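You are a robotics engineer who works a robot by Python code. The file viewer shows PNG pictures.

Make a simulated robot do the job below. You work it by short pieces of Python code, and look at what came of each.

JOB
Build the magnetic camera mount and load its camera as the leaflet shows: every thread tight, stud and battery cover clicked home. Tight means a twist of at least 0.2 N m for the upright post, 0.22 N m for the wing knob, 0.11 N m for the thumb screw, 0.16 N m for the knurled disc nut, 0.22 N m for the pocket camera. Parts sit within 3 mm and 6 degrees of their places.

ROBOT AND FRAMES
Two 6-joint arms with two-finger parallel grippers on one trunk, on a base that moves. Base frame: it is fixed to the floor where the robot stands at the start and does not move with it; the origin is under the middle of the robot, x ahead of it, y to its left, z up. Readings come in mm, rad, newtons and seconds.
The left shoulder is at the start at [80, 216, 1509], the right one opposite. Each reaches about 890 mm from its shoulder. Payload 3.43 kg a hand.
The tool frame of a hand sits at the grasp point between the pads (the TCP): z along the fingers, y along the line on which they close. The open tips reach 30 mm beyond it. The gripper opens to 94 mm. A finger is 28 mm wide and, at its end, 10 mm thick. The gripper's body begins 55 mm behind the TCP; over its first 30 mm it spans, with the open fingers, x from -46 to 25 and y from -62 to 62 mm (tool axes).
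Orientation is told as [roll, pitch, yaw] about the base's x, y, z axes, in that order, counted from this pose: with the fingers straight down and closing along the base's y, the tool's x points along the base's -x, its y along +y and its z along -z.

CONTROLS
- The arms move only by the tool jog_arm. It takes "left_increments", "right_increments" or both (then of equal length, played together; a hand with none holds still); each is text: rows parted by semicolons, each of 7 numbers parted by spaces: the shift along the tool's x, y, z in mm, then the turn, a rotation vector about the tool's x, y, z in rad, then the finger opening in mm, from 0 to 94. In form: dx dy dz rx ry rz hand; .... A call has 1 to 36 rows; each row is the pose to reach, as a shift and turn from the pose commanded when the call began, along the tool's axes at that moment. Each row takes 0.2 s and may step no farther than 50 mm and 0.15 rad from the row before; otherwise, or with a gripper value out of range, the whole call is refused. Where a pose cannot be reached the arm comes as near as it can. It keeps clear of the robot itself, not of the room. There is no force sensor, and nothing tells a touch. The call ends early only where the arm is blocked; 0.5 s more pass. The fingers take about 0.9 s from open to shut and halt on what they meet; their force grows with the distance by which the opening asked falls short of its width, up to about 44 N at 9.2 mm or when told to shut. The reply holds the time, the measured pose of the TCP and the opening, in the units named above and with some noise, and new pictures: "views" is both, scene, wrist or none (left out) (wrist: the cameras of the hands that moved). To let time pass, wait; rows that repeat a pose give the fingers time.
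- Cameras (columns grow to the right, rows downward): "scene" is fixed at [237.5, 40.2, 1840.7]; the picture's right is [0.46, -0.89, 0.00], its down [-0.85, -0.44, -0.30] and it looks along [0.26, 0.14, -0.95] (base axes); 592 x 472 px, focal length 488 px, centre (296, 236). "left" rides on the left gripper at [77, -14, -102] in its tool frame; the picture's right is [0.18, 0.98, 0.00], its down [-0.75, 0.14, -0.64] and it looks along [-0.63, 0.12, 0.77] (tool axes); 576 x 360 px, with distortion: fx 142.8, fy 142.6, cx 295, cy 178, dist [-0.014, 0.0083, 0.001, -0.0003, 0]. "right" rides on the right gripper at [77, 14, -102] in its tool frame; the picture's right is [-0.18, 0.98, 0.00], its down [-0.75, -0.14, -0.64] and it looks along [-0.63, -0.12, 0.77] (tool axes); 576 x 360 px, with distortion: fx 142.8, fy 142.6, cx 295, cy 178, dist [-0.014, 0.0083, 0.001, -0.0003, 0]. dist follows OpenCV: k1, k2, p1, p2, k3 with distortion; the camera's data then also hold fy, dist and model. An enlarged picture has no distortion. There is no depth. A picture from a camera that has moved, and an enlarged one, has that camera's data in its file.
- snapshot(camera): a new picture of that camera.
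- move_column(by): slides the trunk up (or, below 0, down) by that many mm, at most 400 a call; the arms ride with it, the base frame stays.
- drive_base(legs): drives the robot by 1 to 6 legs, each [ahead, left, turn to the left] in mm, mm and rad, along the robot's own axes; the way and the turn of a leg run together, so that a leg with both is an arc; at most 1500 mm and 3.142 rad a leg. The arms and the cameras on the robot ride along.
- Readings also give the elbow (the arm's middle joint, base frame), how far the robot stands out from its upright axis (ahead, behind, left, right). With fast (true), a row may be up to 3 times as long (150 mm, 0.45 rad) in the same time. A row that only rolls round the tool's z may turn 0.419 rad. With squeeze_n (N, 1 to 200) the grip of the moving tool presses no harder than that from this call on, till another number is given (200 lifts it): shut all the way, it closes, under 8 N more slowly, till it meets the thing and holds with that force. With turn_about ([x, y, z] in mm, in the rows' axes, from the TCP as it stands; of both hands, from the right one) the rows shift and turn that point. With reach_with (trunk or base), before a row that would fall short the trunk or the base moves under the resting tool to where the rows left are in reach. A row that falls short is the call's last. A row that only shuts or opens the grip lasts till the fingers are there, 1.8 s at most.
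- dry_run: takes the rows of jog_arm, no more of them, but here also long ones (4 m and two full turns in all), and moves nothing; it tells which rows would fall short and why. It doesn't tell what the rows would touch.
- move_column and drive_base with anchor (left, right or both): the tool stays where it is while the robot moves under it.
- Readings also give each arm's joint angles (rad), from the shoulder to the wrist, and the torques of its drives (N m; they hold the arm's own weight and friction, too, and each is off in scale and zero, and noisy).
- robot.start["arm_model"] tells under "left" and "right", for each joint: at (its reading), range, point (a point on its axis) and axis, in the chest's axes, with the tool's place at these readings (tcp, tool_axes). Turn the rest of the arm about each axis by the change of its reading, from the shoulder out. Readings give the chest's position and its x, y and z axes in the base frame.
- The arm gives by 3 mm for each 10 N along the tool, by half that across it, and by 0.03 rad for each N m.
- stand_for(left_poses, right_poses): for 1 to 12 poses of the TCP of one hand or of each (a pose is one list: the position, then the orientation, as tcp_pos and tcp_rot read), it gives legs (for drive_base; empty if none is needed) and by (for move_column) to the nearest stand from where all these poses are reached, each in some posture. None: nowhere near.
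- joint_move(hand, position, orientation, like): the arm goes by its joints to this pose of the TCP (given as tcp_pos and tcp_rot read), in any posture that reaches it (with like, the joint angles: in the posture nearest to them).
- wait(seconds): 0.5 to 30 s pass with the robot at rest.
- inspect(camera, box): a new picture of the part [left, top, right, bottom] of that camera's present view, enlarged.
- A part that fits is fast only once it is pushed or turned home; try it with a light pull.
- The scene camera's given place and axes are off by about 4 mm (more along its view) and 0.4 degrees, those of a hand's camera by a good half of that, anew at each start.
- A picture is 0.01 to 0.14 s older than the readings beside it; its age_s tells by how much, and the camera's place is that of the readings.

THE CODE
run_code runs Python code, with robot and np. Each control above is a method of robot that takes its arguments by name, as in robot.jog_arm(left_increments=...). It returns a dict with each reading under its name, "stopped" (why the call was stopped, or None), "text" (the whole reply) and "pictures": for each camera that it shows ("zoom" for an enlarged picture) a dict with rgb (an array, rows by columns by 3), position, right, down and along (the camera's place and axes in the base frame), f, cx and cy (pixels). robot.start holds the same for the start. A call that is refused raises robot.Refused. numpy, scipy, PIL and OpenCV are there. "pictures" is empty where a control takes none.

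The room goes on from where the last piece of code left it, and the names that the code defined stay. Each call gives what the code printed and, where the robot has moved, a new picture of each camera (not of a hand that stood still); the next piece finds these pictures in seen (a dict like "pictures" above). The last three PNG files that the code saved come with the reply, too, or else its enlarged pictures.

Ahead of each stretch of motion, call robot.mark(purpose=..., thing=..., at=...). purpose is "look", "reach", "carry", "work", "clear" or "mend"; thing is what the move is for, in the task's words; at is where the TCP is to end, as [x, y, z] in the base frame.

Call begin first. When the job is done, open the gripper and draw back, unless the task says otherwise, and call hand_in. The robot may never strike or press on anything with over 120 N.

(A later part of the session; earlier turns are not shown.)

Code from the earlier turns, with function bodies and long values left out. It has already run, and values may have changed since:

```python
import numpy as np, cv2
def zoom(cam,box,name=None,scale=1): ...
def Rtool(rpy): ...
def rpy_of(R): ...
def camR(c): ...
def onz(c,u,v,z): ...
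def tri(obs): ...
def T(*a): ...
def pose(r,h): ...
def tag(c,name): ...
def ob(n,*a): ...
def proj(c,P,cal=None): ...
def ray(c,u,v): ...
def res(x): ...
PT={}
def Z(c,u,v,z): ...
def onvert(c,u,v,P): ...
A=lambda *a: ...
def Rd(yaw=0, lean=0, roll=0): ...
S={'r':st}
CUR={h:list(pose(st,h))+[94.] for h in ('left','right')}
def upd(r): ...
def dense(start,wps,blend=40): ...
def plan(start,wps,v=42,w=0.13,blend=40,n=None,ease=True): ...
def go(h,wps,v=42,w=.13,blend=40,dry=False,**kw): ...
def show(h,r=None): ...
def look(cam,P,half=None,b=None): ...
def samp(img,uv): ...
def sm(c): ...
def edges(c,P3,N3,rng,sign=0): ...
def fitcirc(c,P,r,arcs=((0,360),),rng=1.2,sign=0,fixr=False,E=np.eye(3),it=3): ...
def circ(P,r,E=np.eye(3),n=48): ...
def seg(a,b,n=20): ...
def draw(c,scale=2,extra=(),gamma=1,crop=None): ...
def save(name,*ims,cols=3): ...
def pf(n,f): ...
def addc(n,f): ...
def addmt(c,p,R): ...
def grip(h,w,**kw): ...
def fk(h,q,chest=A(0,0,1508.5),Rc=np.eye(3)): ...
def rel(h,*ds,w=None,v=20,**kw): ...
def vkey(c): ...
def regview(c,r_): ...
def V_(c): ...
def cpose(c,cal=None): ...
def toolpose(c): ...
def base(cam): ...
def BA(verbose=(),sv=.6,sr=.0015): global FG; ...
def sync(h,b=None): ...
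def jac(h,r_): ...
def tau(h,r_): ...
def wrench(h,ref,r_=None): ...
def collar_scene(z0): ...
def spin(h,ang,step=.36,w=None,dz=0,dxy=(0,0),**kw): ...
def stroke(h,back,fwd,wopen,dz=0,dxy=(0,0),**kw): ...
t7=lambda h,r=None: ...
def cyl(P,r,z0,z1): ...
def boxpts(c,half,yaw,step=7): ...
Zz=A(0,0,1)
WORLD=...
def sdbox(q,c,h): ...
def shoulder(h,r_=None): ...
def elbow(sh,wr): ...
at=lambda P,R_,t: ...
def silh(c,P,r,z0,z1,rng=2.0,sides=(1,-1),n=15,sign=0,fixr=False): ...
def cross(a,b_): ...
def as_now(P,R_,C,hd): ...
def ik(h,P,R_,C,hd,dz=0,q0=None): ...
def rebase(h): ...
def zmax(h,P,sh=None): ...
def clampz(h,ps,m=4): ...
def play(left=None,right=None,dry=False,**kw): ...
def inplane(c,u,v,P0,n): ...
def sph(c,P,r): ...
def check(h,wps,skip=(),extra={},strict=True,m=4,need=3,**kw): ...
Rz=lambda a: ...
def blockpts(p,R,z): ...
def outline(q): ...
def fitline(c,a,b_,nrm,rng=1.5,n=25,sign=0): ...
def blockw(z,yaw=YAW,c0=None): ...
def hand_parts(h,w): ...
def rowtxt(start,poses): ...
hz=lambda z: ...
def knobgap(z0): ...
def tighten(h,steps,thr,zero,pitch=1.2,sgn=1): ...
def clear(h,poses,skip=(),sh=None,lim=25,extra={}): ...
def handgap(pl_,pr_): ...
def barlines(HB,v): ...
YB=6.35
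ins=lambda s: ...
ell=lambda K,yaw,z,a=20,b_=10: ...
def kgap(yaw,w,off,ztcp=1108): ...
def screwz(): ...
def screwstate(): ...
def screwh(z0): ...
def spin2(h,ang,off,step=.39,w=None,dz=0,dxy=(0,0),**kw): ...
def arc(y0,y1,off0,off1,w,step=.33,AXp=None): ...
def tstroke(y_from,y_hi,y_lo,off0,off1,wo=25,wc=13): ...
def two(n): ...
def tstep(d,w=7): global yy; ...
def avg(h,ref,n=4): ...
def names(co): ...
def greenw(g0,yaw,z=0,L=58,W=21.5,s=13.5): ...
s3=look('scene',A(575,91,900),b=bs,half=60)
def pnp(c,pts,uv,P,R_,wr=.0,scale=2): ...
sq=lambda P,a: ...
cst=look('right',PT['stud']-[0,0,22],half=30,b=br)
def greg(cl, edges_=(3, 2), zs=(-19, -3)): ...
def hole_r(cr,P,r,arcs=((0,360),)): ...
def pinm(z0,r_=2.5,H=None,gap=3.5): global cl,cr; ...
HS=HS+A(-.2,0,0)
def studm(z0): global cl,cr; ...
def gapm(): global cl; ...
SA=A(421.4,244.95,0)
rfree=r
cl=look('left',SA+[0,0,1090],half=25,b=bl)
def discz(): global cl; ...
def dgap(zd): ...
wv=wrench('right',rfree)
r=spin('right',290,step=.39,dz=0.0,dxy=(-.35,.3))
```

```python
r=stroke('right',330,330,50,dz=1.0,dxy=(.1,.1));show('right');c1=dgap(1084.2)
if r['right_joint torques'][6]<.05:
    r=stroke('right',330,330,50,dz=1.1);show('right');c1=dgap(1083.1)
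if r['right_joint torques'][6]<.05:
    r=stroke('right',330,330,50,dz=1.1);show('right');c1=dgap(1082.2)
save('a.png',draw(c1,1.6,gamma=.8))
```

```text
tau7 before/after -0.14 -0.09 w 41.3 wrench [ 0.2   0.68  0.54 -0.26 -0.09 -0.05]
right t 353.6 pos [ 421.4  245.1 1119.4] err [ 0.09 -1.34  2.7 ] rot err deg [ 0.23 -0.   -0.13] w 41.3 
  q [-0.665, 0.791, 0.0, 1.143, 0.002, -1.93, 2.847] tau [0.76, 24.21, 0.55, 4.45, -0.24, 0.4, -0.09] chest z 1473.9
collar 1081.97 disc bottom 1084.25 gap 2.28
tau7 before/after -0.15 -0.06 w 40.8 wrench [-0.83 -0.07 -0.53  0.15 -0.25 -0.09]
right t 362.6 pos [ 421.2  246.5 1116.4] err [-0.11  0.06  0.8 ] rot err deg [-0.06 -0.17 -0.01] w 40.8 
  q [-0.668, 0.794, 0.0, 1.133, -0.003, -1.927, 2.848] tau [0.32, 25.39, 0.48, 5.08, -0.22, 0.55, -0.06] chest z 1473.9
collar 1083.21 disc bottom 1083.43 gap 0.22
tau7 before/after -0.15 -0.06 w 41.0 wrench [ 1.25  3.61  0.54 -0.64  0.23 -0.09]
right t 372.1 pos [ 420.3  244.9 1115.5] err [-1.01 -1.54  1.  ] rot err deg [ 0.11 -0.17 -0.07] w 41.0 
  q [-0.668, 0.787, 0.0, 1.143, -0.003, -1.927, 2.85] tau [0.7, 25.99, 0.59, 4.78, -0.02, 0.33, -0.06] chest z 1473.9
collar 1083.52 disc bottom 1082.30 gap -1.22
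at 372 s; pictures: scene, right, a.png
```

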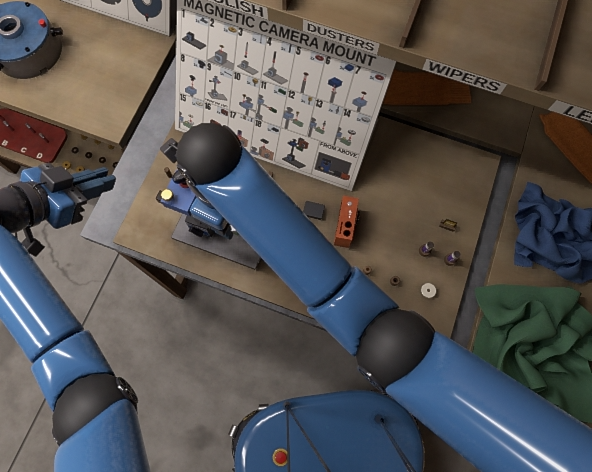

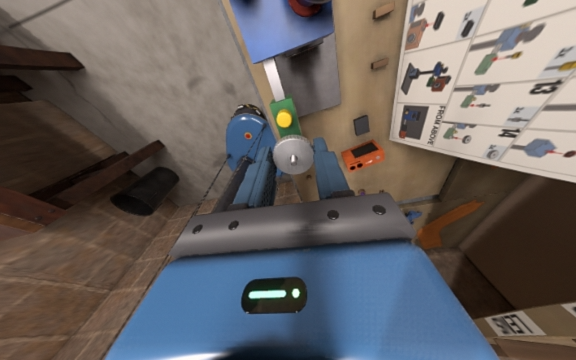

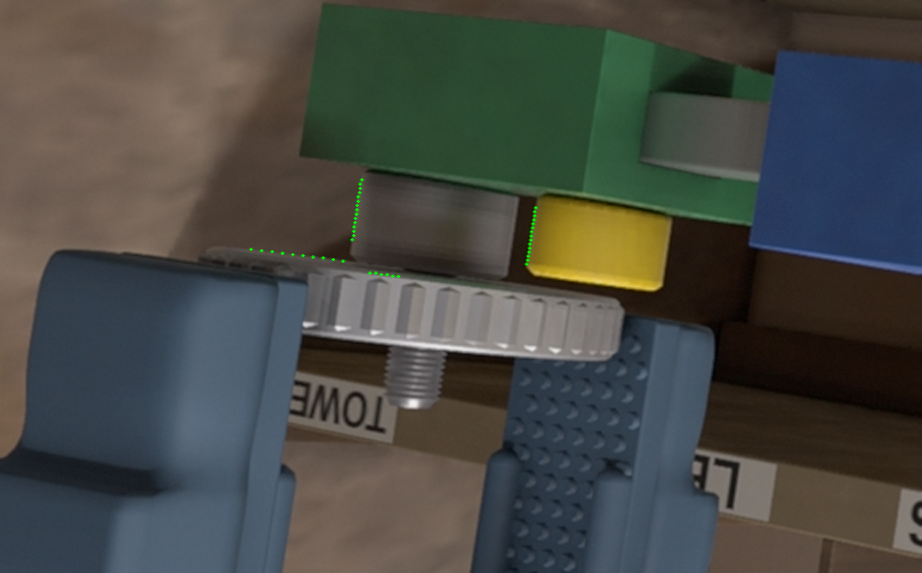

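```python
grip('right',50);spin('right',-230,step=.4,dxy=(1.5,-.2));rf=S['r'];show('right');zero=t7('right')
r=grip('right',0);print('closed',t7('right'),wrench('right',rf))
r=spin('right',140,step=.39,dz=.4);show('right');print(t7('right'),wrench('right',rf))
ok=tighten('right',[15,12,12,10,10,10],.3,-.13,pitch=1.27) if t7('right')<.12 else True
print(ok);show('right');print(wrench('right',rf))
save('b.png',draw(discz(),1.6,gamma=.8))
```

```text
right t 376.3 pos [ 423.2  244.8 1116.2] err [ 0.39 -1.44  1.7 ] rot err deg [-0.26  0.14  0.03] w 50.2 
  q [-0.663, 0.794, 0.0, 1.131, 0.002, -1.927, -1.171] tau [0.64, 24.07, 0.25, 5.16, -0.14, 0.17, -0.1] chest z 1473.9
closed -0.14 [ 1.26  4.69  0.76 -0.58  0.22  0.04]
right t 379.9 pos [ 421.6  246.3 1115.3] err [-1.21  0.06  1.2 ] rot err deg [-0.17  0.17  0.23] w 41.5 
  q [-0.663, 0.794, 0.0, 1.129, 0.002, -1.925, 1.271] tau [2.35, 26.53, 0.25, 5.9, -0.8, 0.19, -0.03] chest z 1474.6
-0.03 [ 3.41  1.69  3.26 -0.52  0.04 -0.07]
15 tau7 0.17 yaw lag 0.22 w 41.5
27 tau7 0.22 yaw lag 0.30 w 41.5
39 tau7 0.38 yaw lag 0.61 w 41.5
True
right t 381.6 pos [ 420.1  246.1 1115.2] err [-2.71 -0.14  1.24] rot err deg [-0.22  0.18  0.61] w 41.5 
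  q [-0.665, 0.794, 0.0, 1.126, 0.003, -1.927, 1.944] tau [3.62, 27.63, 0.2, 5.68, -1.0, 0.77, 0.25] chest z 1473.7
[ 6.66  6.71  2.45 -1.03  0.43 -0.35]
at 382 s; pictures: scene, right, b.png
```

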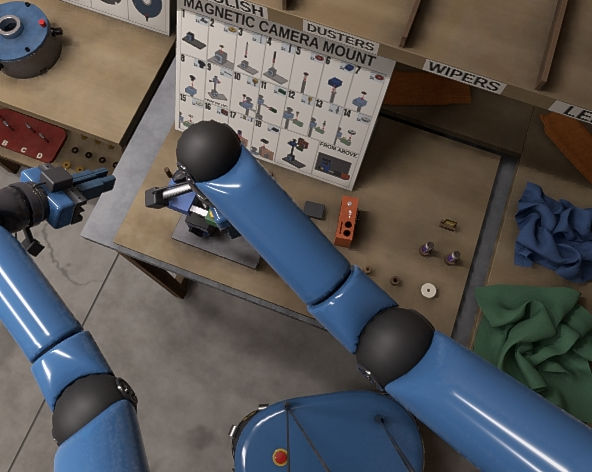

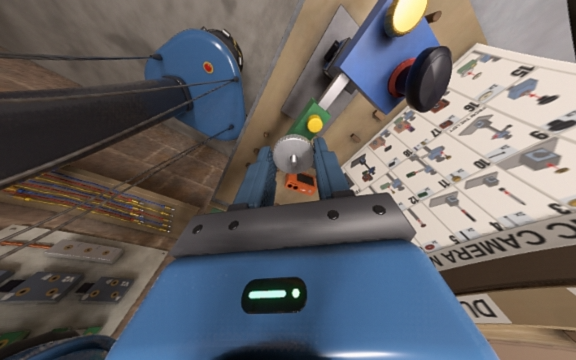

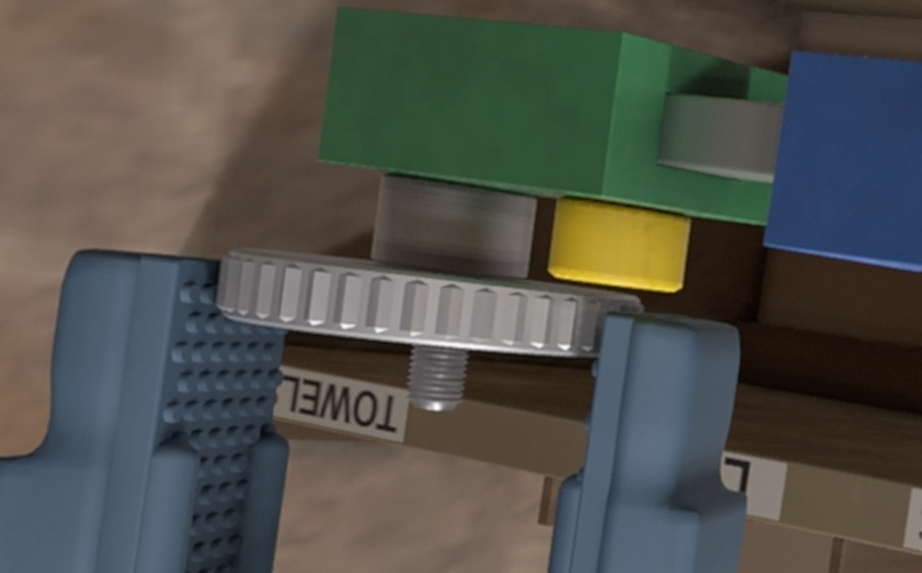

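```python
p,R,w=CUR['right']
robot.mark(purpose='clear',thing='knurled disc nut',at=list(np.round(p+[0,0,22],1)))
r=play(right=[(p+[-1,0,0],R,52)])
WORLD['discon']=np.r_[cyl(SA,21,1081.4,1091.4),cyl(SA,12,1091,1091.4)]
Rp=Rd(0,0);Pf=A(529,-120.8,890)
wps=[(p+[0,0,24],R,52,12),(A(462,205,1128),Rd(-32,0),50,30),(A(500,40,1010),Rd(-12,0),46,60),(Pf+[0,0,80],Rp,44,40),(Pf+[0,0,25],Rp,44)]
ps=check('right',wps,skip=('felt','bar'),need=2)
robot.mark(purpose='reach',thing='felt washer',at=list(np.round(Pf,1)))
r=play(right=ps);show('right')
br=base('right');cr=look('right',A(529,-121,860),half=22,b=br)
bs=base('scene');s1=look('scene',A(420,280,1080),b=bs)
ff=fitcirc(cr,PT['felt'],14.6,rng=2);pf('felt',ff)
fst=fitcirc(s1,A(SA[0],SA[1],1091),20.3,rng=2);pf('disc (scene)',fst)
save('c.png',draw(cr,1.5),draw(s1,1.3,outline(greenw(HS,YB,W=22,s=14))+outline(blockw(1071.3,YB))),cols=2)
```

```text
clearance (64 rows): {('greenon', 'finger'): (20.8, 0), ('pinon', 'finger'): (9.3, 0), ('studon', 'finger'): (18.1, 0), ('discon', 'finger'): (3.9, 0)}
every row is in reach
right t 386.0 pos [ 528.3 -121.8  916.1] err [-0.7 -1.   1.1] rot err deg [-0.   -0.11 -0.11] w 44.5 
  q [-0.016, -0.033, 0.0, 1.754, -0.002, -1.721, 0.627] tau [-0.13, 8.47, 0.33, 4.93, -0.12, 0.4, -0.1] chest z 1474.5
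felt [ 529.07 -121.32  863.03] r 14.95 mad 0.101
disc (scene) [ 421.96  244.89 1091.  ] r 20.38 mad 0.054
at 386 s; pictures: scene, right, c.png
```

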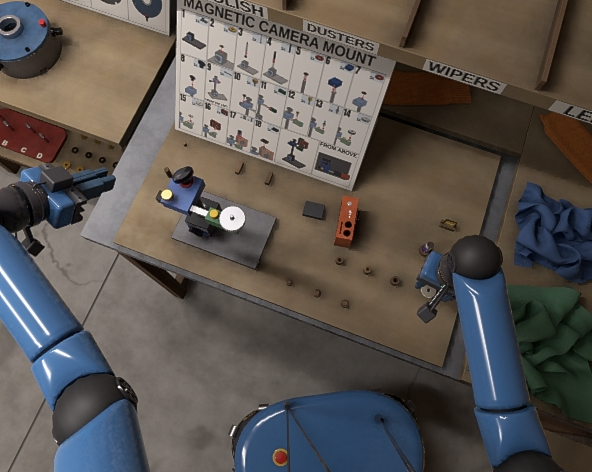

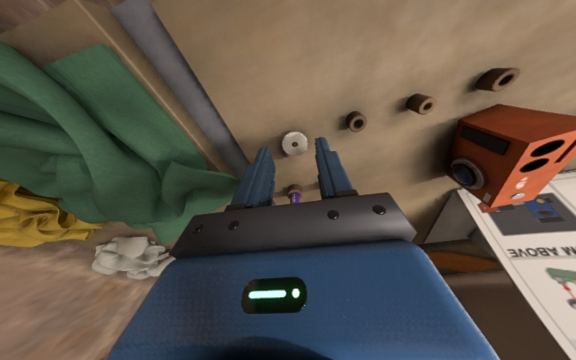

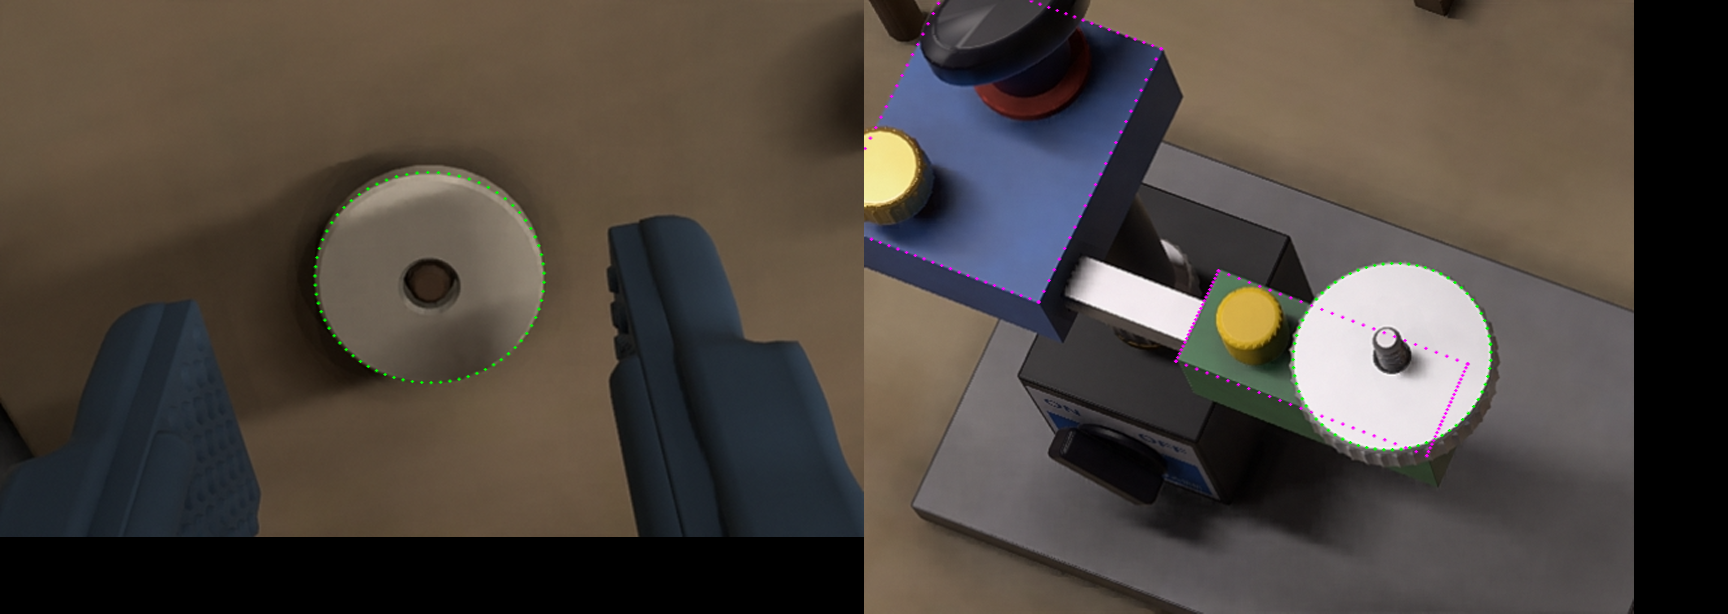

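```python
SA=A(421.95,244.9,0);YB=6.6;Ub=Rz(YB)@A(1,0,0);Vb=Rz(YB)@A(0,1,0);HS=np.r_[(SA+34.1*Vb)[:2],1067.4];HBg=np.r_[SA[:2],1067.4]
cr['ov']=[];ff=fitcirc(cr,A(529.3,-121.3,863),14.8,arcs=((-100,100),),rng=1.);pf('felt',ff);fh=fitcirc(cr,ff['P'],3.9,rng=.8);pf('hole',fh)
o,_=cpose(cr);dd=(o-ff['P'])*[1,1,0];dd/=np.linalg.norm(dd);k=2/1.5
print('bottom edge',onvert(cr,429*k,165*k,ff['P']+dd*15),'top edge',onvert(cr,429*k,177*k,ff['P']+dd*14.6))
c2=look('right',A(529,-121,861),half=5,b=br)
# the earlier picture from the pin hover sees the felt from another side
f2=fitcirc(cst,ff['P'],3.9,rng=2);print(f2['P'],tri([fh['ob'],f2['ob']]))
save('d.png',draw(cr,1.5),draw(cst,1.5),cols=2)
```

```text
felt [ 529.06 -121.33  863.  ] r 14.96 mad 0.051
hole [ 529.24 -121.12  863.  ] r 3.6 mad 0.048
bottom edge [ 514.31 -118.58  860.83] top edge [ 514.71 -118.65  863.59]
[ 528.61 -121.14  863.  ] (array([ 528.87, -121.12,  863.11]), [0.28, 0.28])
at 386 s; pictures: d.png
```

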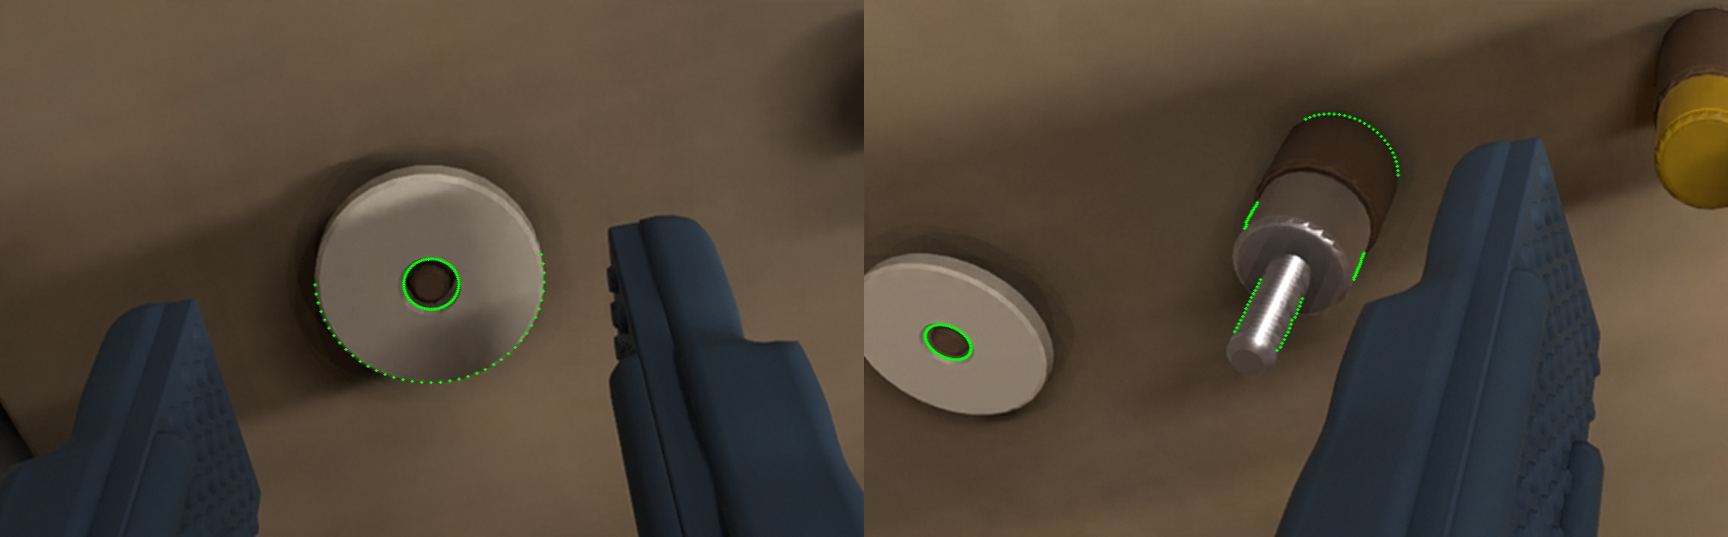

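```python
Pf=A(529.5,-120.5,887.8)
r=go('right',[(Pf+[0,0,12],Rp,40,5),(Pf,Rp,39)],v=14);rfree=r;show('right')
r=grip('right',25.5);show('right');print(wrench('right',rfree))
br=base('right');cr=look('right',A(529,-121,861),half=20,b=br);tp,tR=toolpose(cr)
fh=fitcirc(cr,A(529.2,-121.1,863.2),3.6,rng=1.2);pf('hole',fh);FT=(fh['P']-tp)@tR;print(FT)
save('a.png',draw(cr,1.5))
```

```text
right t 387.2 pos [ 528.4 -120.6  887.8] err [-1.1 -0.1  0. ] rot err deg [-0.   -0.11 -0.11] w 39.4 
  q [-0.016, -0.03, 0.0, 1.667, -0.002, -1.635, 0.627] tau [0.44, 8.86, 0.3, 4.82, -0.01, 0.36, -0.15] chest z 1474.5
right t 387.9 pos [ 528.7 -120.7  890. ] err [-0.8 -0.2  2.2] rot err deg [-0.   -0.11 -0.11] w 28.6 
  q [-0.016, -0.03, 0.0, 1.669, -0.002, -1.637, 0.628] tau [0.24, 9.33, 0.0, 4.64, 0.01, 0.3, -0.13] chest z 1474.5
[ 0.91  1.41 -0.35 -0.3   0.25 -0.02]
hole [ 528.86 -120.84  863.2 ] r 3.09 mad 0.102
[-0.22  0.22 26.69]
at 388 s; pictures: scene, right, a.png
```

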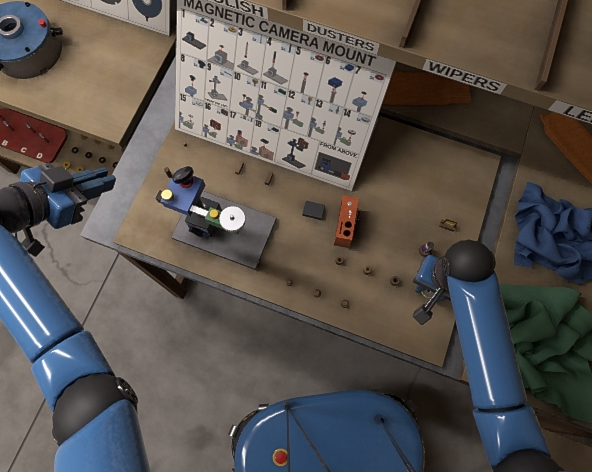

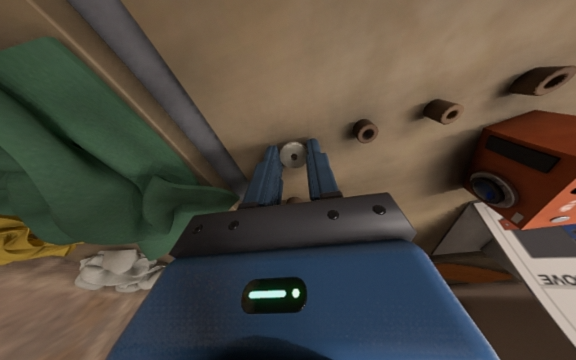

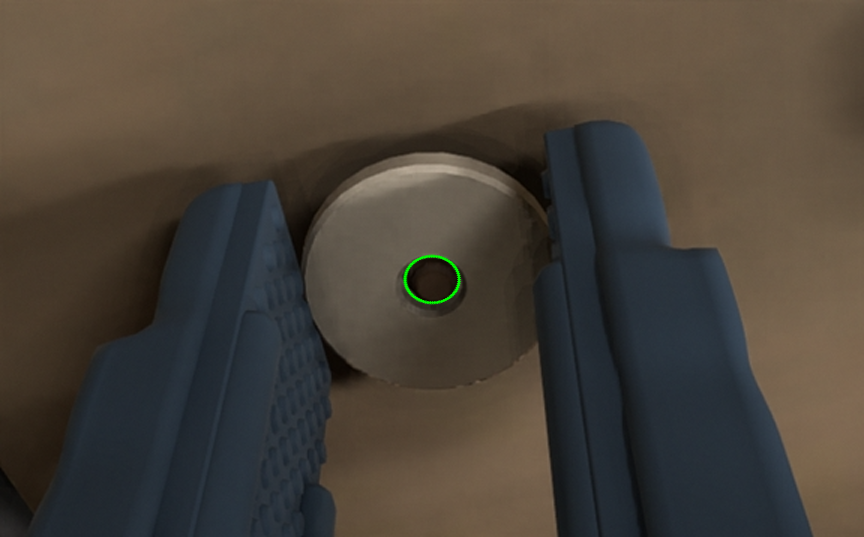

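```python
WORLD.pop('felt',None)
FB=A(-.6,0,29);Rk=Rd(12,0);Pk=at(SA+[0,1.2,1106.3],Rk,FB);print(Pk)
robot.mark(purpose='carry',thing='felt washer',at=list(np.round(Pk-[0,0,12],1)))
p,R,w=CUR['right']
wps=[(p+[0,0,60],R,w,30),(A(500,60,1020),Rd(6,0),w,60),(A(480,205,1120),Rk,w,30),(A(445,240,1139),Rk,w,12),(Pk,Rk,w)]
ps=check('right',wps,extra={'disc':[(A(0,0,27.5),A(14,14,1.5))]},skip=('bar',),need=2,m=3)
r=play(right=ps);show('right');rfree=r
br=base('right');cr=look('right',SA+[0,0,1100],half=28,b=br);bl=base('left');cl=look('left',SA+[0,0,1095],half=25,b=bl);tp,tR=toolpose(cr)
fd=fitcirc(cr,SA+[0,0,1091.4],20.3,arcs=((150,225),),rng=1.5,fixr=True);pf('disc',fd)
ff=fitcirc(cr,tp+tR@A(-.6,0,26),14.96,arcs=((-30,55),),rng=1.5,fixr=True);pf('felt',ff);print(ff['P']-fd['P'])
save('b.png',draw(cr,1.6),draw(cl,1.6,gamma=.8),cols=2)
```

```text
[ 421.36  245.98 1135.3 ]
clearance (65 rows): {('discon', 'finger'): (9.0, 57), ('discon', 'disc'): (11.0, 57), ('studon', 'finger'): (5.9, 61), ('studon', 'disc'): (3.3, 64)}
every row is in reach
right t 391.2 pos [ 420.7  244.9 1138. ] err [-0.66 -1.08  2.7 ] rot err deg [ 0.01 -0.06 -0.25] w 28.6 
  q [-0.667, 0.808, 0.0, 1.171, 0.0, -1.979, 1.072] tau [0.84, 24.15, 0.33, 4.85, 0.14, 0.21, -0.23] chest z 1474.5
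disc [ 421.39  244.73 1091.4 ] r 20.3 mad 0.087
felt [ 421.09  245.14 1111.79] r 14.96 mad 0.027
[-0.3   0.41 20.39]
at 391 s; pictures: scene, right, b.png
```

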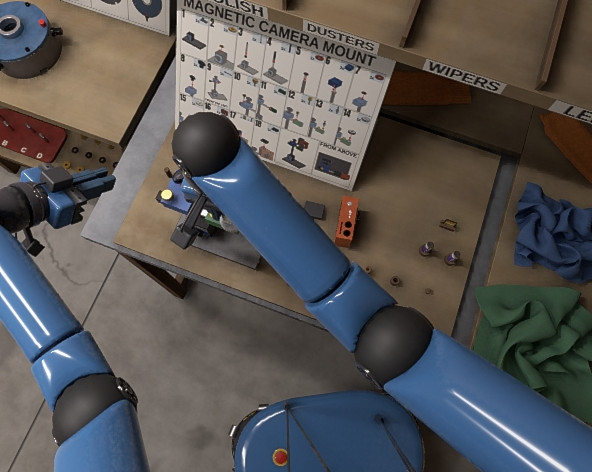

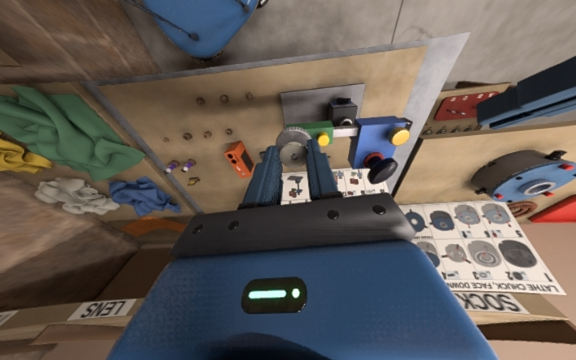

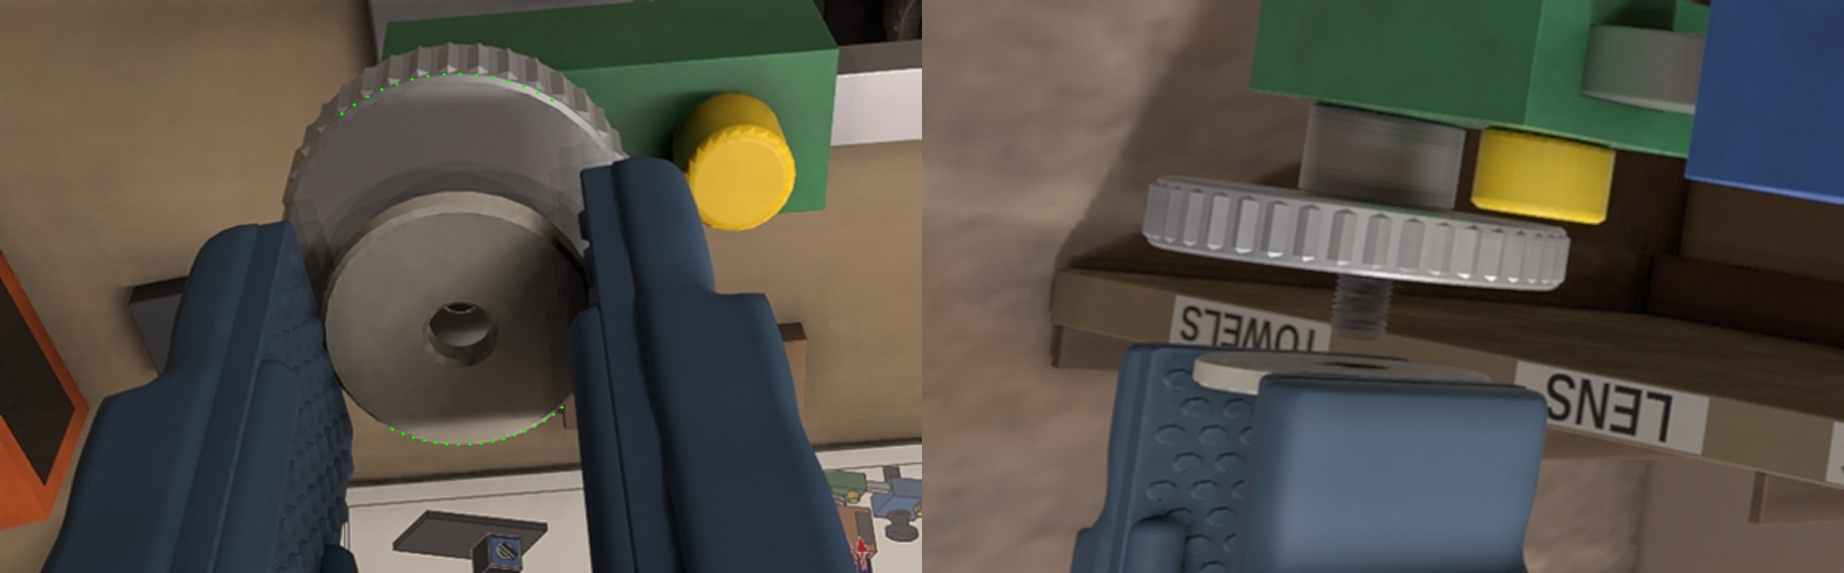

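```python
r=rel('right',A(-.2,-.3,-2),A(-.2,-.3,-8),v=3);show('right');wv=wrench('right',rfree);print(wv)
cl=look('left',SA+[0,0,1095],half=25);i1=draw(cl,1.3,gamma=.8)
if wv[2]>-3.5:
    r=rel('right',A(0,0,-5.5),v=3);show('right');wv=wrench('right',rfree);print(wv)
cl=look('left',SA+[0,0,1095],half=25)
save('c.png',i1,draw(cl,1.3,gamma=.8))
```

```text
right t 392.4 pos [ 420.9  244.2 1130.2] err [-0.26 -1.48  2.9 ] rot err deg [ 0.01 -0.06 -0.25] w 28.6 
  q [-0.667, 0.799, 0.0, 1.161, 0.0, -1.96, 1.072] tau [0.46, 24.22, 0.05, 4.54, 0.02, 0.3, -0.16] chest z 1474.5
[-0.15  2.04 -0.58 -0.36 -0.15 -0.07]
right t 393.5 pos [ 421.1  245.8 1123.6] err [-0.06  0.12  1.8 ] rot err deg [ 0.01 -0.06 -0.25] w 28.6 
  q [-0.665, 0.796, 0.0, 1.15, 0.0, -1.946, 1.07] tau [0.29, 24.07, 0.14, 4.63, 0.01, 0.3, -0.17] chest z 1474.5
[-0.62  1.38 -0.61 -0.23 -0.26 -0.06]
at 394 s; pictures: scene, right, c.png
```

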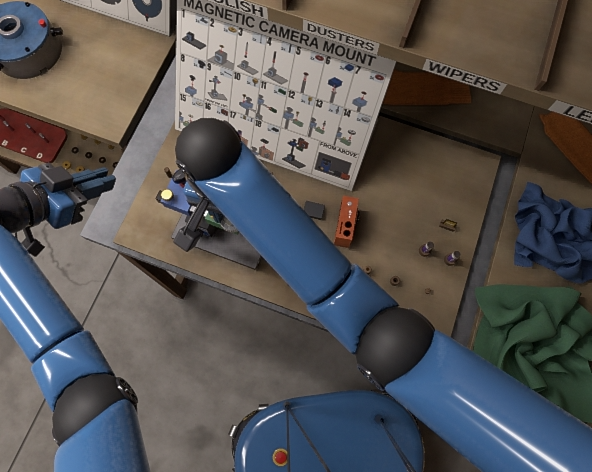

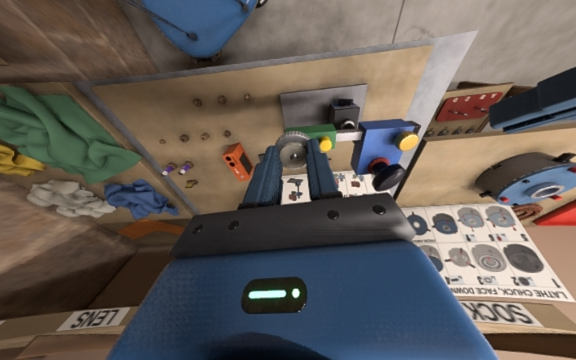

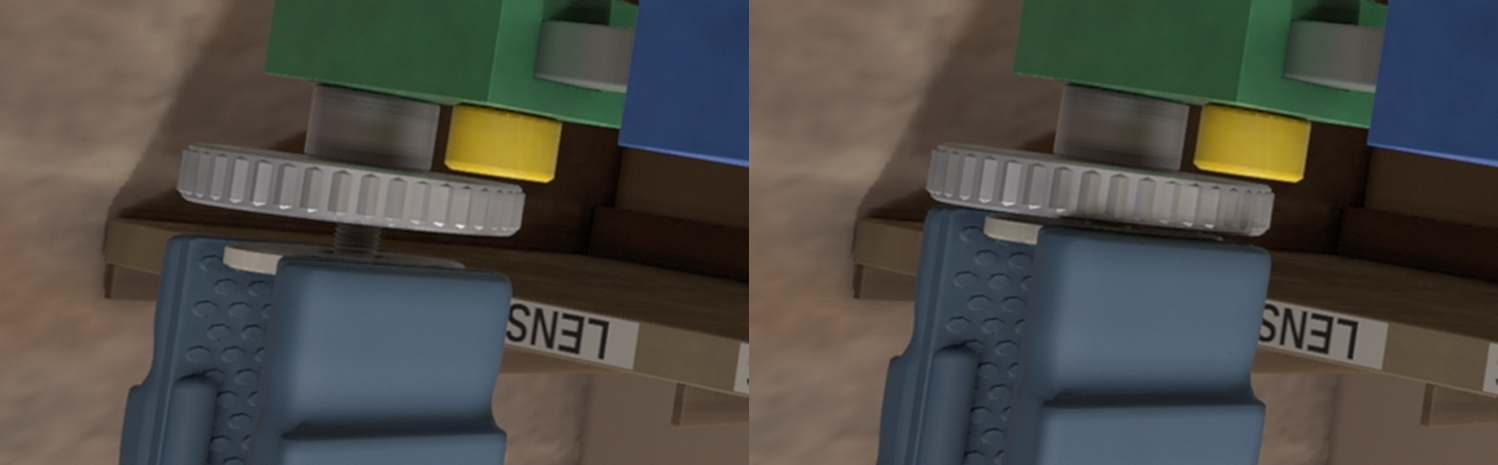

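```python
p,R,w=CUR['right']
robot.mark(purpose='clear',thing='felt washer',at=list(np.round(p+[0,0,20],1)))
r=play(right=[(p,R,38),(p,R,38),(p+[0,0,8],R,42),(p+[0,0,18],R,46),(p+[0,0,21],R,48)]);show('right')
bl=base('left');cl=look('left',SA+[0,0,1095],half=25,b=bl);cw=look('left',SA+[0,0,1140],half=110,b=bl)
save('d.png',draw(cl,1.3,gamma=.8),draw(cw,1.3,[seg(SA+[0,0,1100],SA+[0,0,1230],14),seg(SA+25*Vb+[0,0,1155],SA+25*Vb+[0,0,1215],7)]),draw(s3,1.3),cols=2)
```

```text
right t 396.2 pos [ 419.9  244.9 1145. ] err [-1.26 -0.78  2.2 ] rot err deg [ 0.01 -0.06 -0.25] w 47.7 
  q [-0.667, 0.815, 0.0, 1.182, 0.0, -1.997, 1.072] tau [0.5, 23.85, 0.64, 5.02, 0.0, 0.27, -0.15] chest z 1474.5
at 396 s; pictures: scene, right, d.png
```

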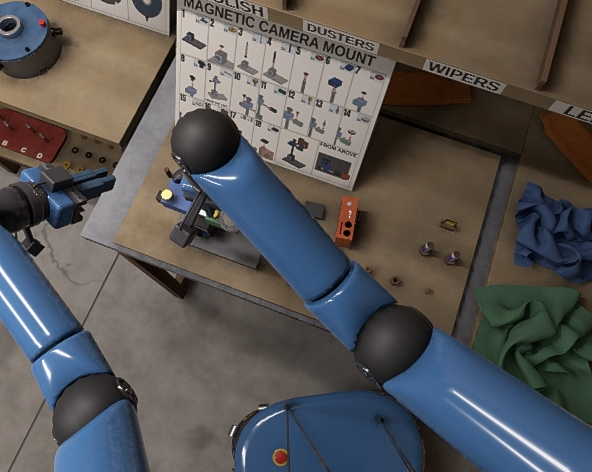

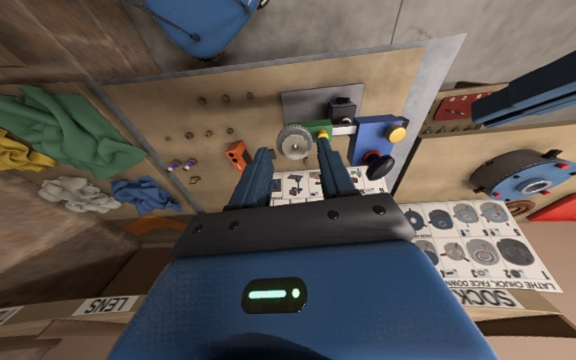

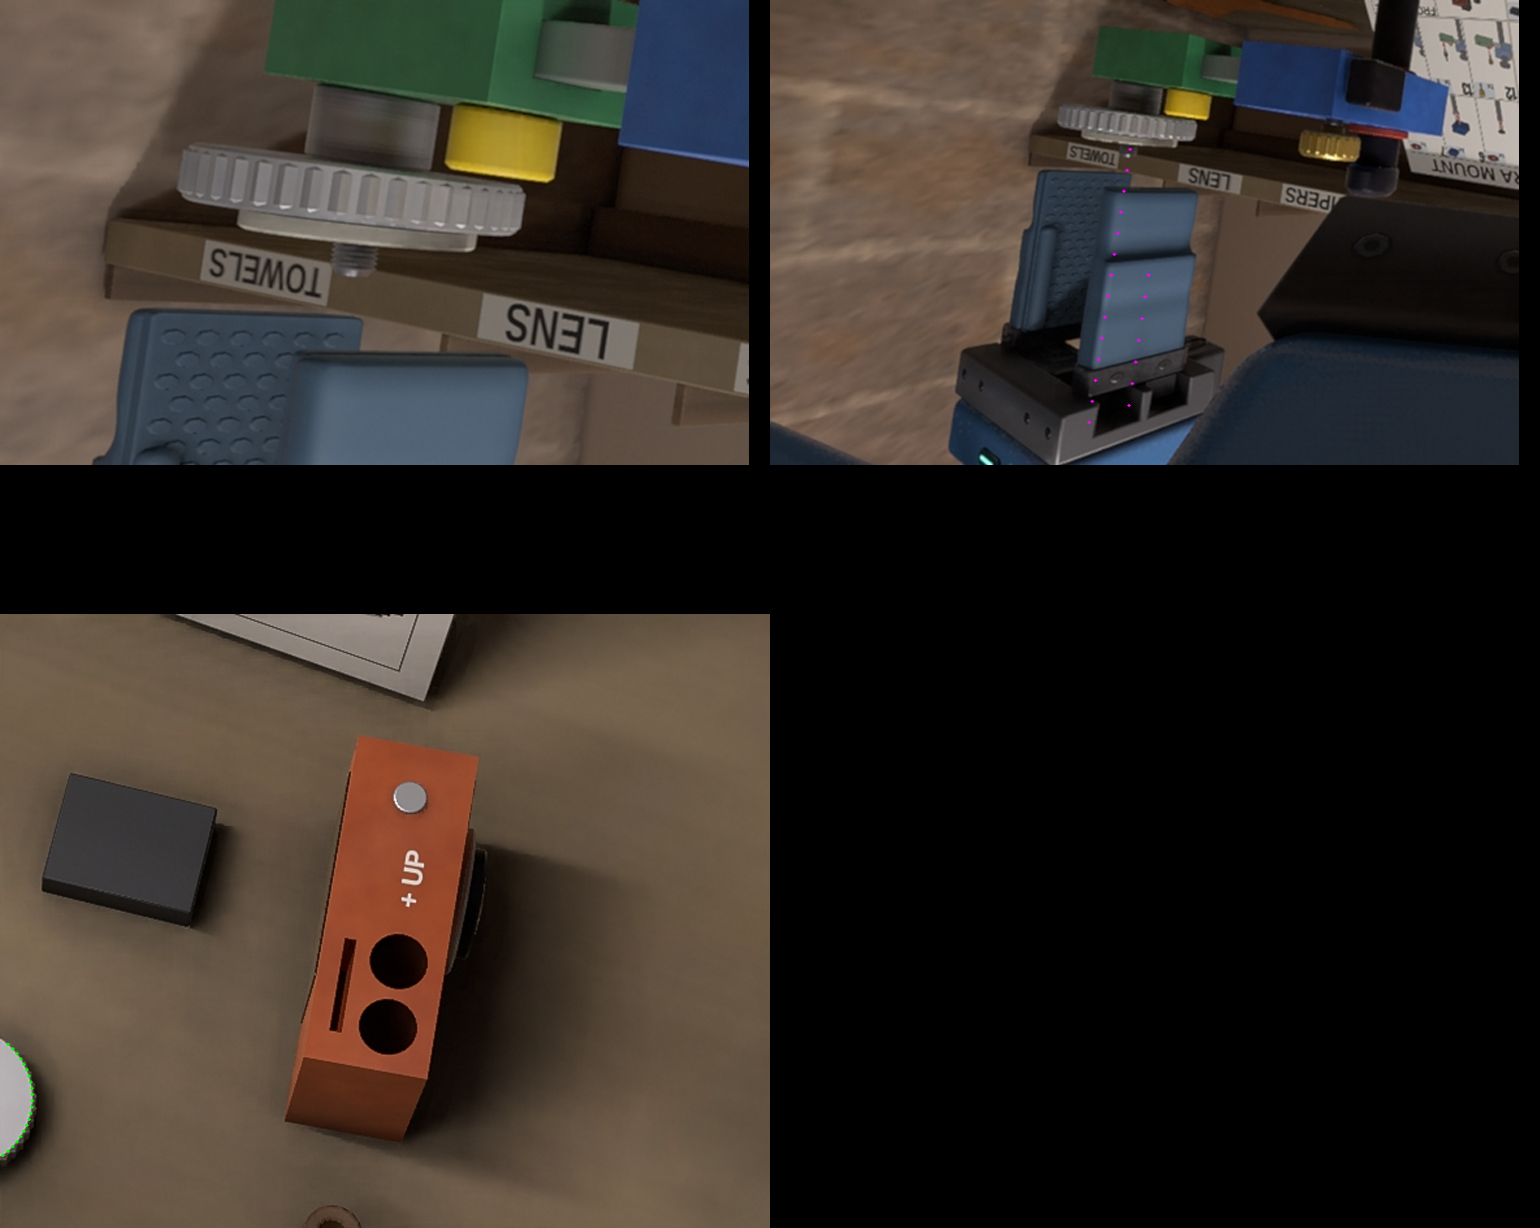

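```python
k=2/1.3
CC=[Z(s3,u*k,(v-614)*k,911.8) for u,v in ((358,736),(478,757),(427,1079),(304,1057))];CC=np.array(CC);print(CC)
cc=CC.mean(0);dl_=(CC[0]+CC[1]-CC[2]-CC[3])/2;CY=np.degrees(np.arctan2(dl_[1],dl_[0]));print(cc,CY,np.linalg.norm(dl_),np.linalg.norm(CC[0]-CC[1]))
loc=lambda P:np.round((P-cc)@Rz(CY),1)
for n_,(u,v) in dict(button=(410,797),bay2=(399,961),bay1=(388,1026),s1=(345,938),s2=(356,940),s3=(341,1032),s4=(330,1030)).items(): print(n_,loc(Z(s3,u*k,(v-614)*k,911.8)))
robot.mark(purpose='reach',thing='pocket camera',at=[574,91,934])
hd=S['r']['robot x, y, heading'][2];dx,dy=-12,-39
leg=[dx*np.cos(hd)+dy*np.sin(hd),-dx*np.sin(hd)+dy*np.cos(hd),0]
r=upd(robot.drive_base(legs=[leg],anchor='left'));rebase('left');rebase('right');show('right');show('left')
CUR['right'][1]=Rd(12,0)
print(shoulder('right'),zmax('right',SA),r['robot x, y, heading'])
Rp=Rd(CY+180,0);Pc=np.r_[cc[:2],911.8-8+30]
wps=[(A(480,180,1135),Rd(55,0),50,40),(A(560,110,1060),Rd(140,0),52,50),(Pc+[0,0,70],Rp,52,20),(Pc+[0,0,28],Rp,52)]
ps=check('right',wps,skip=('camera','bar'),need=2,w=.14)
check('right',wps+[(Pc,Rp,52)],skip=('camera','bar'),need=2,w=.14,strict=False);
```

```text
[[613.88 118.93 911.8 ]
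 [623.21  88.43 911.8 ]
 [537.36  62.1  911.8 ]
 [528.03  92.55 911.8 ]]
[575.62  90.5  911.8 ] 17.067383672131506 89.79693758748797 31.889161071468454
button [30.5 -0.1  0. ]
bay2 [-14.8  -4.1   0. ]
bay1 [-32.7  -4.    0. ]
s1 [-11.2  10.6   0. ]
s2 [-11.2   7.7   0. ]
s3 [-36.5   7.7   0. ]
s4 [-36.5  10.5   0. ]
STOPPED: stopped in leg 1: the robot was blocked (the scanner: something stands in the base's way); the commanded pose is now the measured one
right t 399.2 pos [ 419.1  234.3 1145. ] err [0. 0. 0.] rot err deg [0. 0. 0.] w 47.7 
  q [-0.667, 0.813, 0.0, 1.183, 0.0, -1.997, 1.072] tau [0.87, 23.95, 0.27, 4.78, -0.03, 0.32, -0.14] chest z 1474.9
left t 399.2 pos [ 374.6  489.5 1069.4] err [0. 0. 0.] rot err deg [0. 0. 0.] w 9.7 
  q [0.55, 0.614, 0.0, 1.077, 0.864, -1.538, -1.384] tau [-0.62, 17.02, 0.47, 7.23, 0.95, 0.01, 0.0] chest z 1474.9
[ 245.33 -333.9  1474.9 ] 1166.7550233730747 [57.3, -199.8, 0.61]
clearance (88 rows): {('studon', 'finger'): (0.2, 6), ('discon', 'finger'): (2.6, 11)}
every row is in reach
Traceback (most recent call last):
  File "code166", line 14, in <module>
    ps=check('right',wps,skip=('camera','bar'),need=2,w=.14)
  File "code54", line 23, in check
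    if strict and d<need: raise RuntimeError('too close')
                          ^^^^^^^^^^^^^^^^^^^^^^^^^^^^^^^
RuntimeError: too close
at 399 s; pictures: scene, right
```

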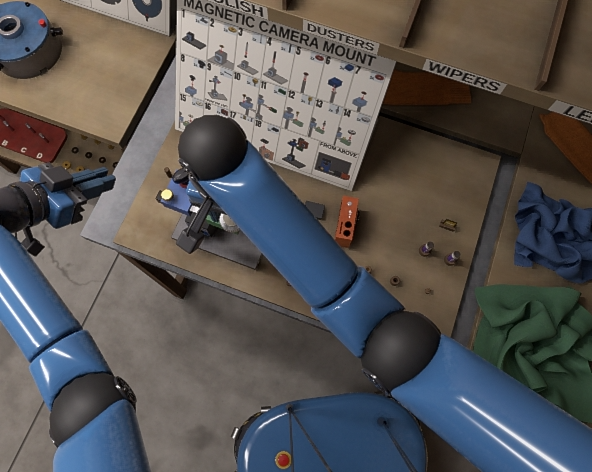

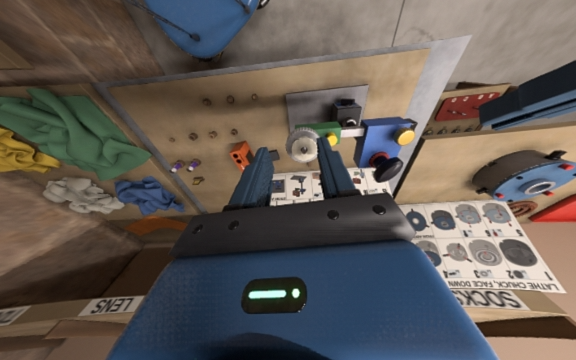

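```python
print(S['r']['text'])
bs=base('scene');br=base('right');bl=base('left')
z1=look('scene',A(250,-330,200),half=450,b=bs);z2=look('right',A(150,-400,150),half=600,b=br);z3=look('left',A(150,-400,150),half=600,b=bl)
save('a.png',draw(z1,1.4),draw(z2,1.4),draw(z3,1.4),cols=2)
```

```text
time: 399.2
left_tcp_pos: [374.6, 489.5, 1069.4]
left_tcp_rot: [-0.002, -0.876, -0.264]
left_width: 9.7
left_joint angles: [0.55, 0.614, 0.0, 1.077, 0.864, -1.538, -1.384]
left_joint torques: [-0.62, 17.02, 0.47, 7.23, 0.95, 0.01, 0.0]
left_elbow: [97.2, 239.7, 1200.3]
right_tcp_pos: [419.1, 234.3, 1145.0]
right_tcp_rot: [0.0, -0.001, 0.205]
right_width: 47.7
right_joint angles: [-0.667, 0.813, 0.0, 1.183, 0.0, -1.997, 1.072]
right_joint torques: [0.87, 23.95, 0.27, 4.78, -0.03, 0.32, -0.14]
right_elbow: [327.8, -58.8, 1253.7]
trunk travel left (down, up): [-806.0, 34.0]
robot x, y, heading: [57.3, -199.8, 0.61]
stands out: [690.0, 376.0, 573.0, 383.0]
chest position: [56.7, -202.6, 1474.9]
chest axes: [[0.8202, 0.5721, -0.0003], [-0.5721, 0.8202, -0.0001], [0.0002, 0.0003, 1.0]]
stopped in leg 1: the robot was blocked (the scanner: something stands in the base's way); the commanded pose is now the measured one
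at 399 s; pictures: a.png
```

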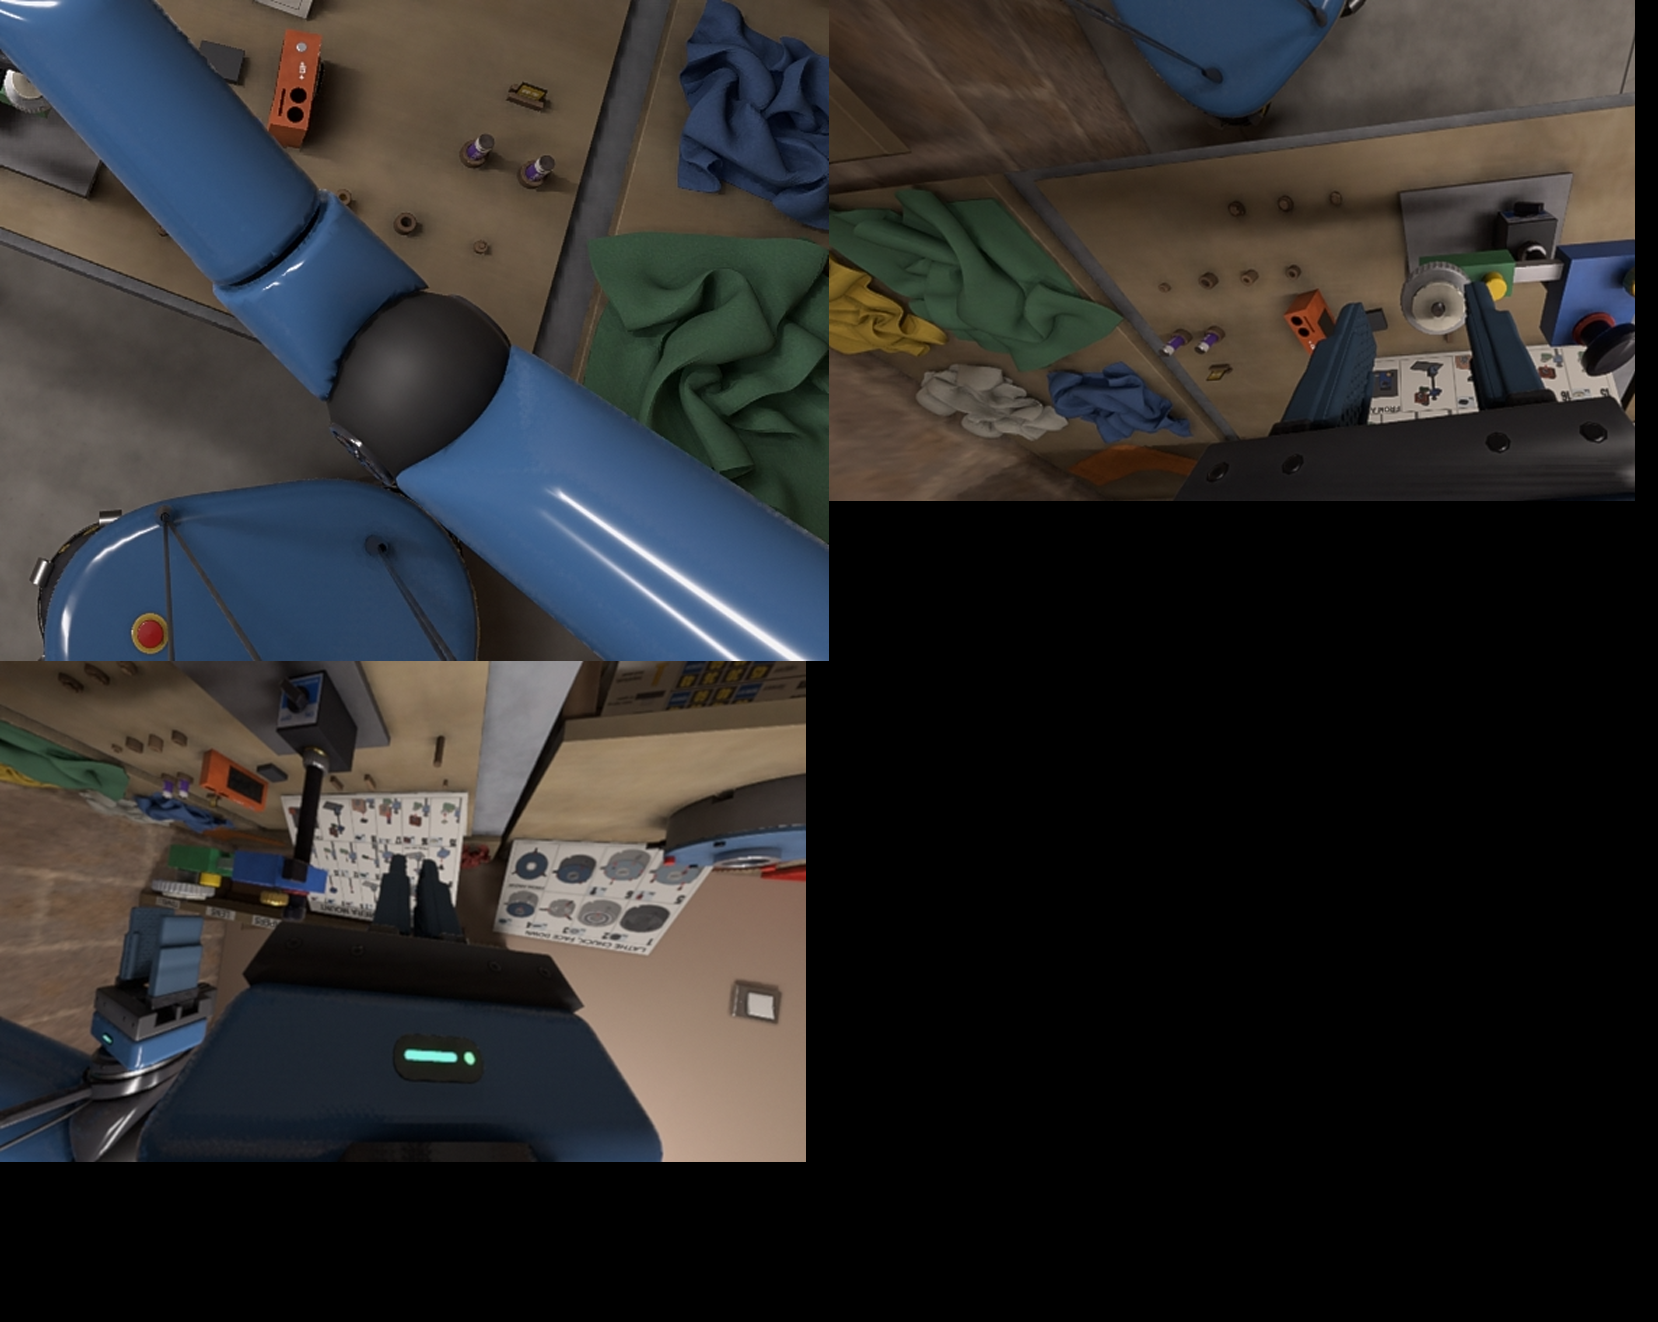

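```python
hd=S['r']['robot x, y, heading'][2];dx,dy=-33,1
leg=[dx*np.cos(hd)+dy*np.sin(hd),-dx*np.sin(hd)+dy*np.cos(hd),0]
r=upd(robot.drive_base(legs=[leg],anchor='left'));rebase('left');rebase('right');show('right');show('left')
CUR['right'][1]=Rd(12,0)
print(shoulder('right'),zmax('right',SA),r['robot x, y, heading'])
wps=[(A(480,232,1146),Rd(45,0),50,40),(A(560,125,1070),Rd(135,0),52,50),(Pc+[0,0,70],Rp,52,20),(Pc+[0,0,28],Rp,52)]
ps=check('right',wps,skip=('camera','bar'),need=2,w=.14,strict=False)
check('right',wps+[(Pc,Rp,52)],skip=('camera','bar'),need=2,w=.14,strict=False);
```

```text
right t 400.8 pos [ 387.4  233.9 1142.3] err [0. 0. 0.] rot err deg [0. 0. 0.] w 47.7 
  q [-0.667, 0.813, 0.0, 1.183, 0.0, -1.997, 1.072] tau [0.84, 24.7, 0.3, 4.5, 0.15, 0.21, -0.17] chest z 1473.4
left t 400.8 pos [ 377.1  489.8 1068.9] err [0. 0. 0.] rot err deg [0. 0. 0.] w 9.7 
  q [0.496, 0.665, 0.0, 0.99, 0.859, -1.473, -1.379] tau [-0.21, 17.12, 0.46, 7.52, 0.96, -0.02, -0.02] chest z 1473.4
[ 214.91 -332.8  1473.22] 1178.3193854436447 [24.7, -203.5, 0.609]
clearance (89 rows): {('discon', 'finger'): (18.1, 15), ('studon', 'finger'): (11.5, 9)}
every row is in reach
clearance (92 rows): {('discon', 'finger'): (18.1, 15), ('studon', 'finger'): (11.5, 9)}
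every row is in reach
at 401 s; pictures: scene, right
```

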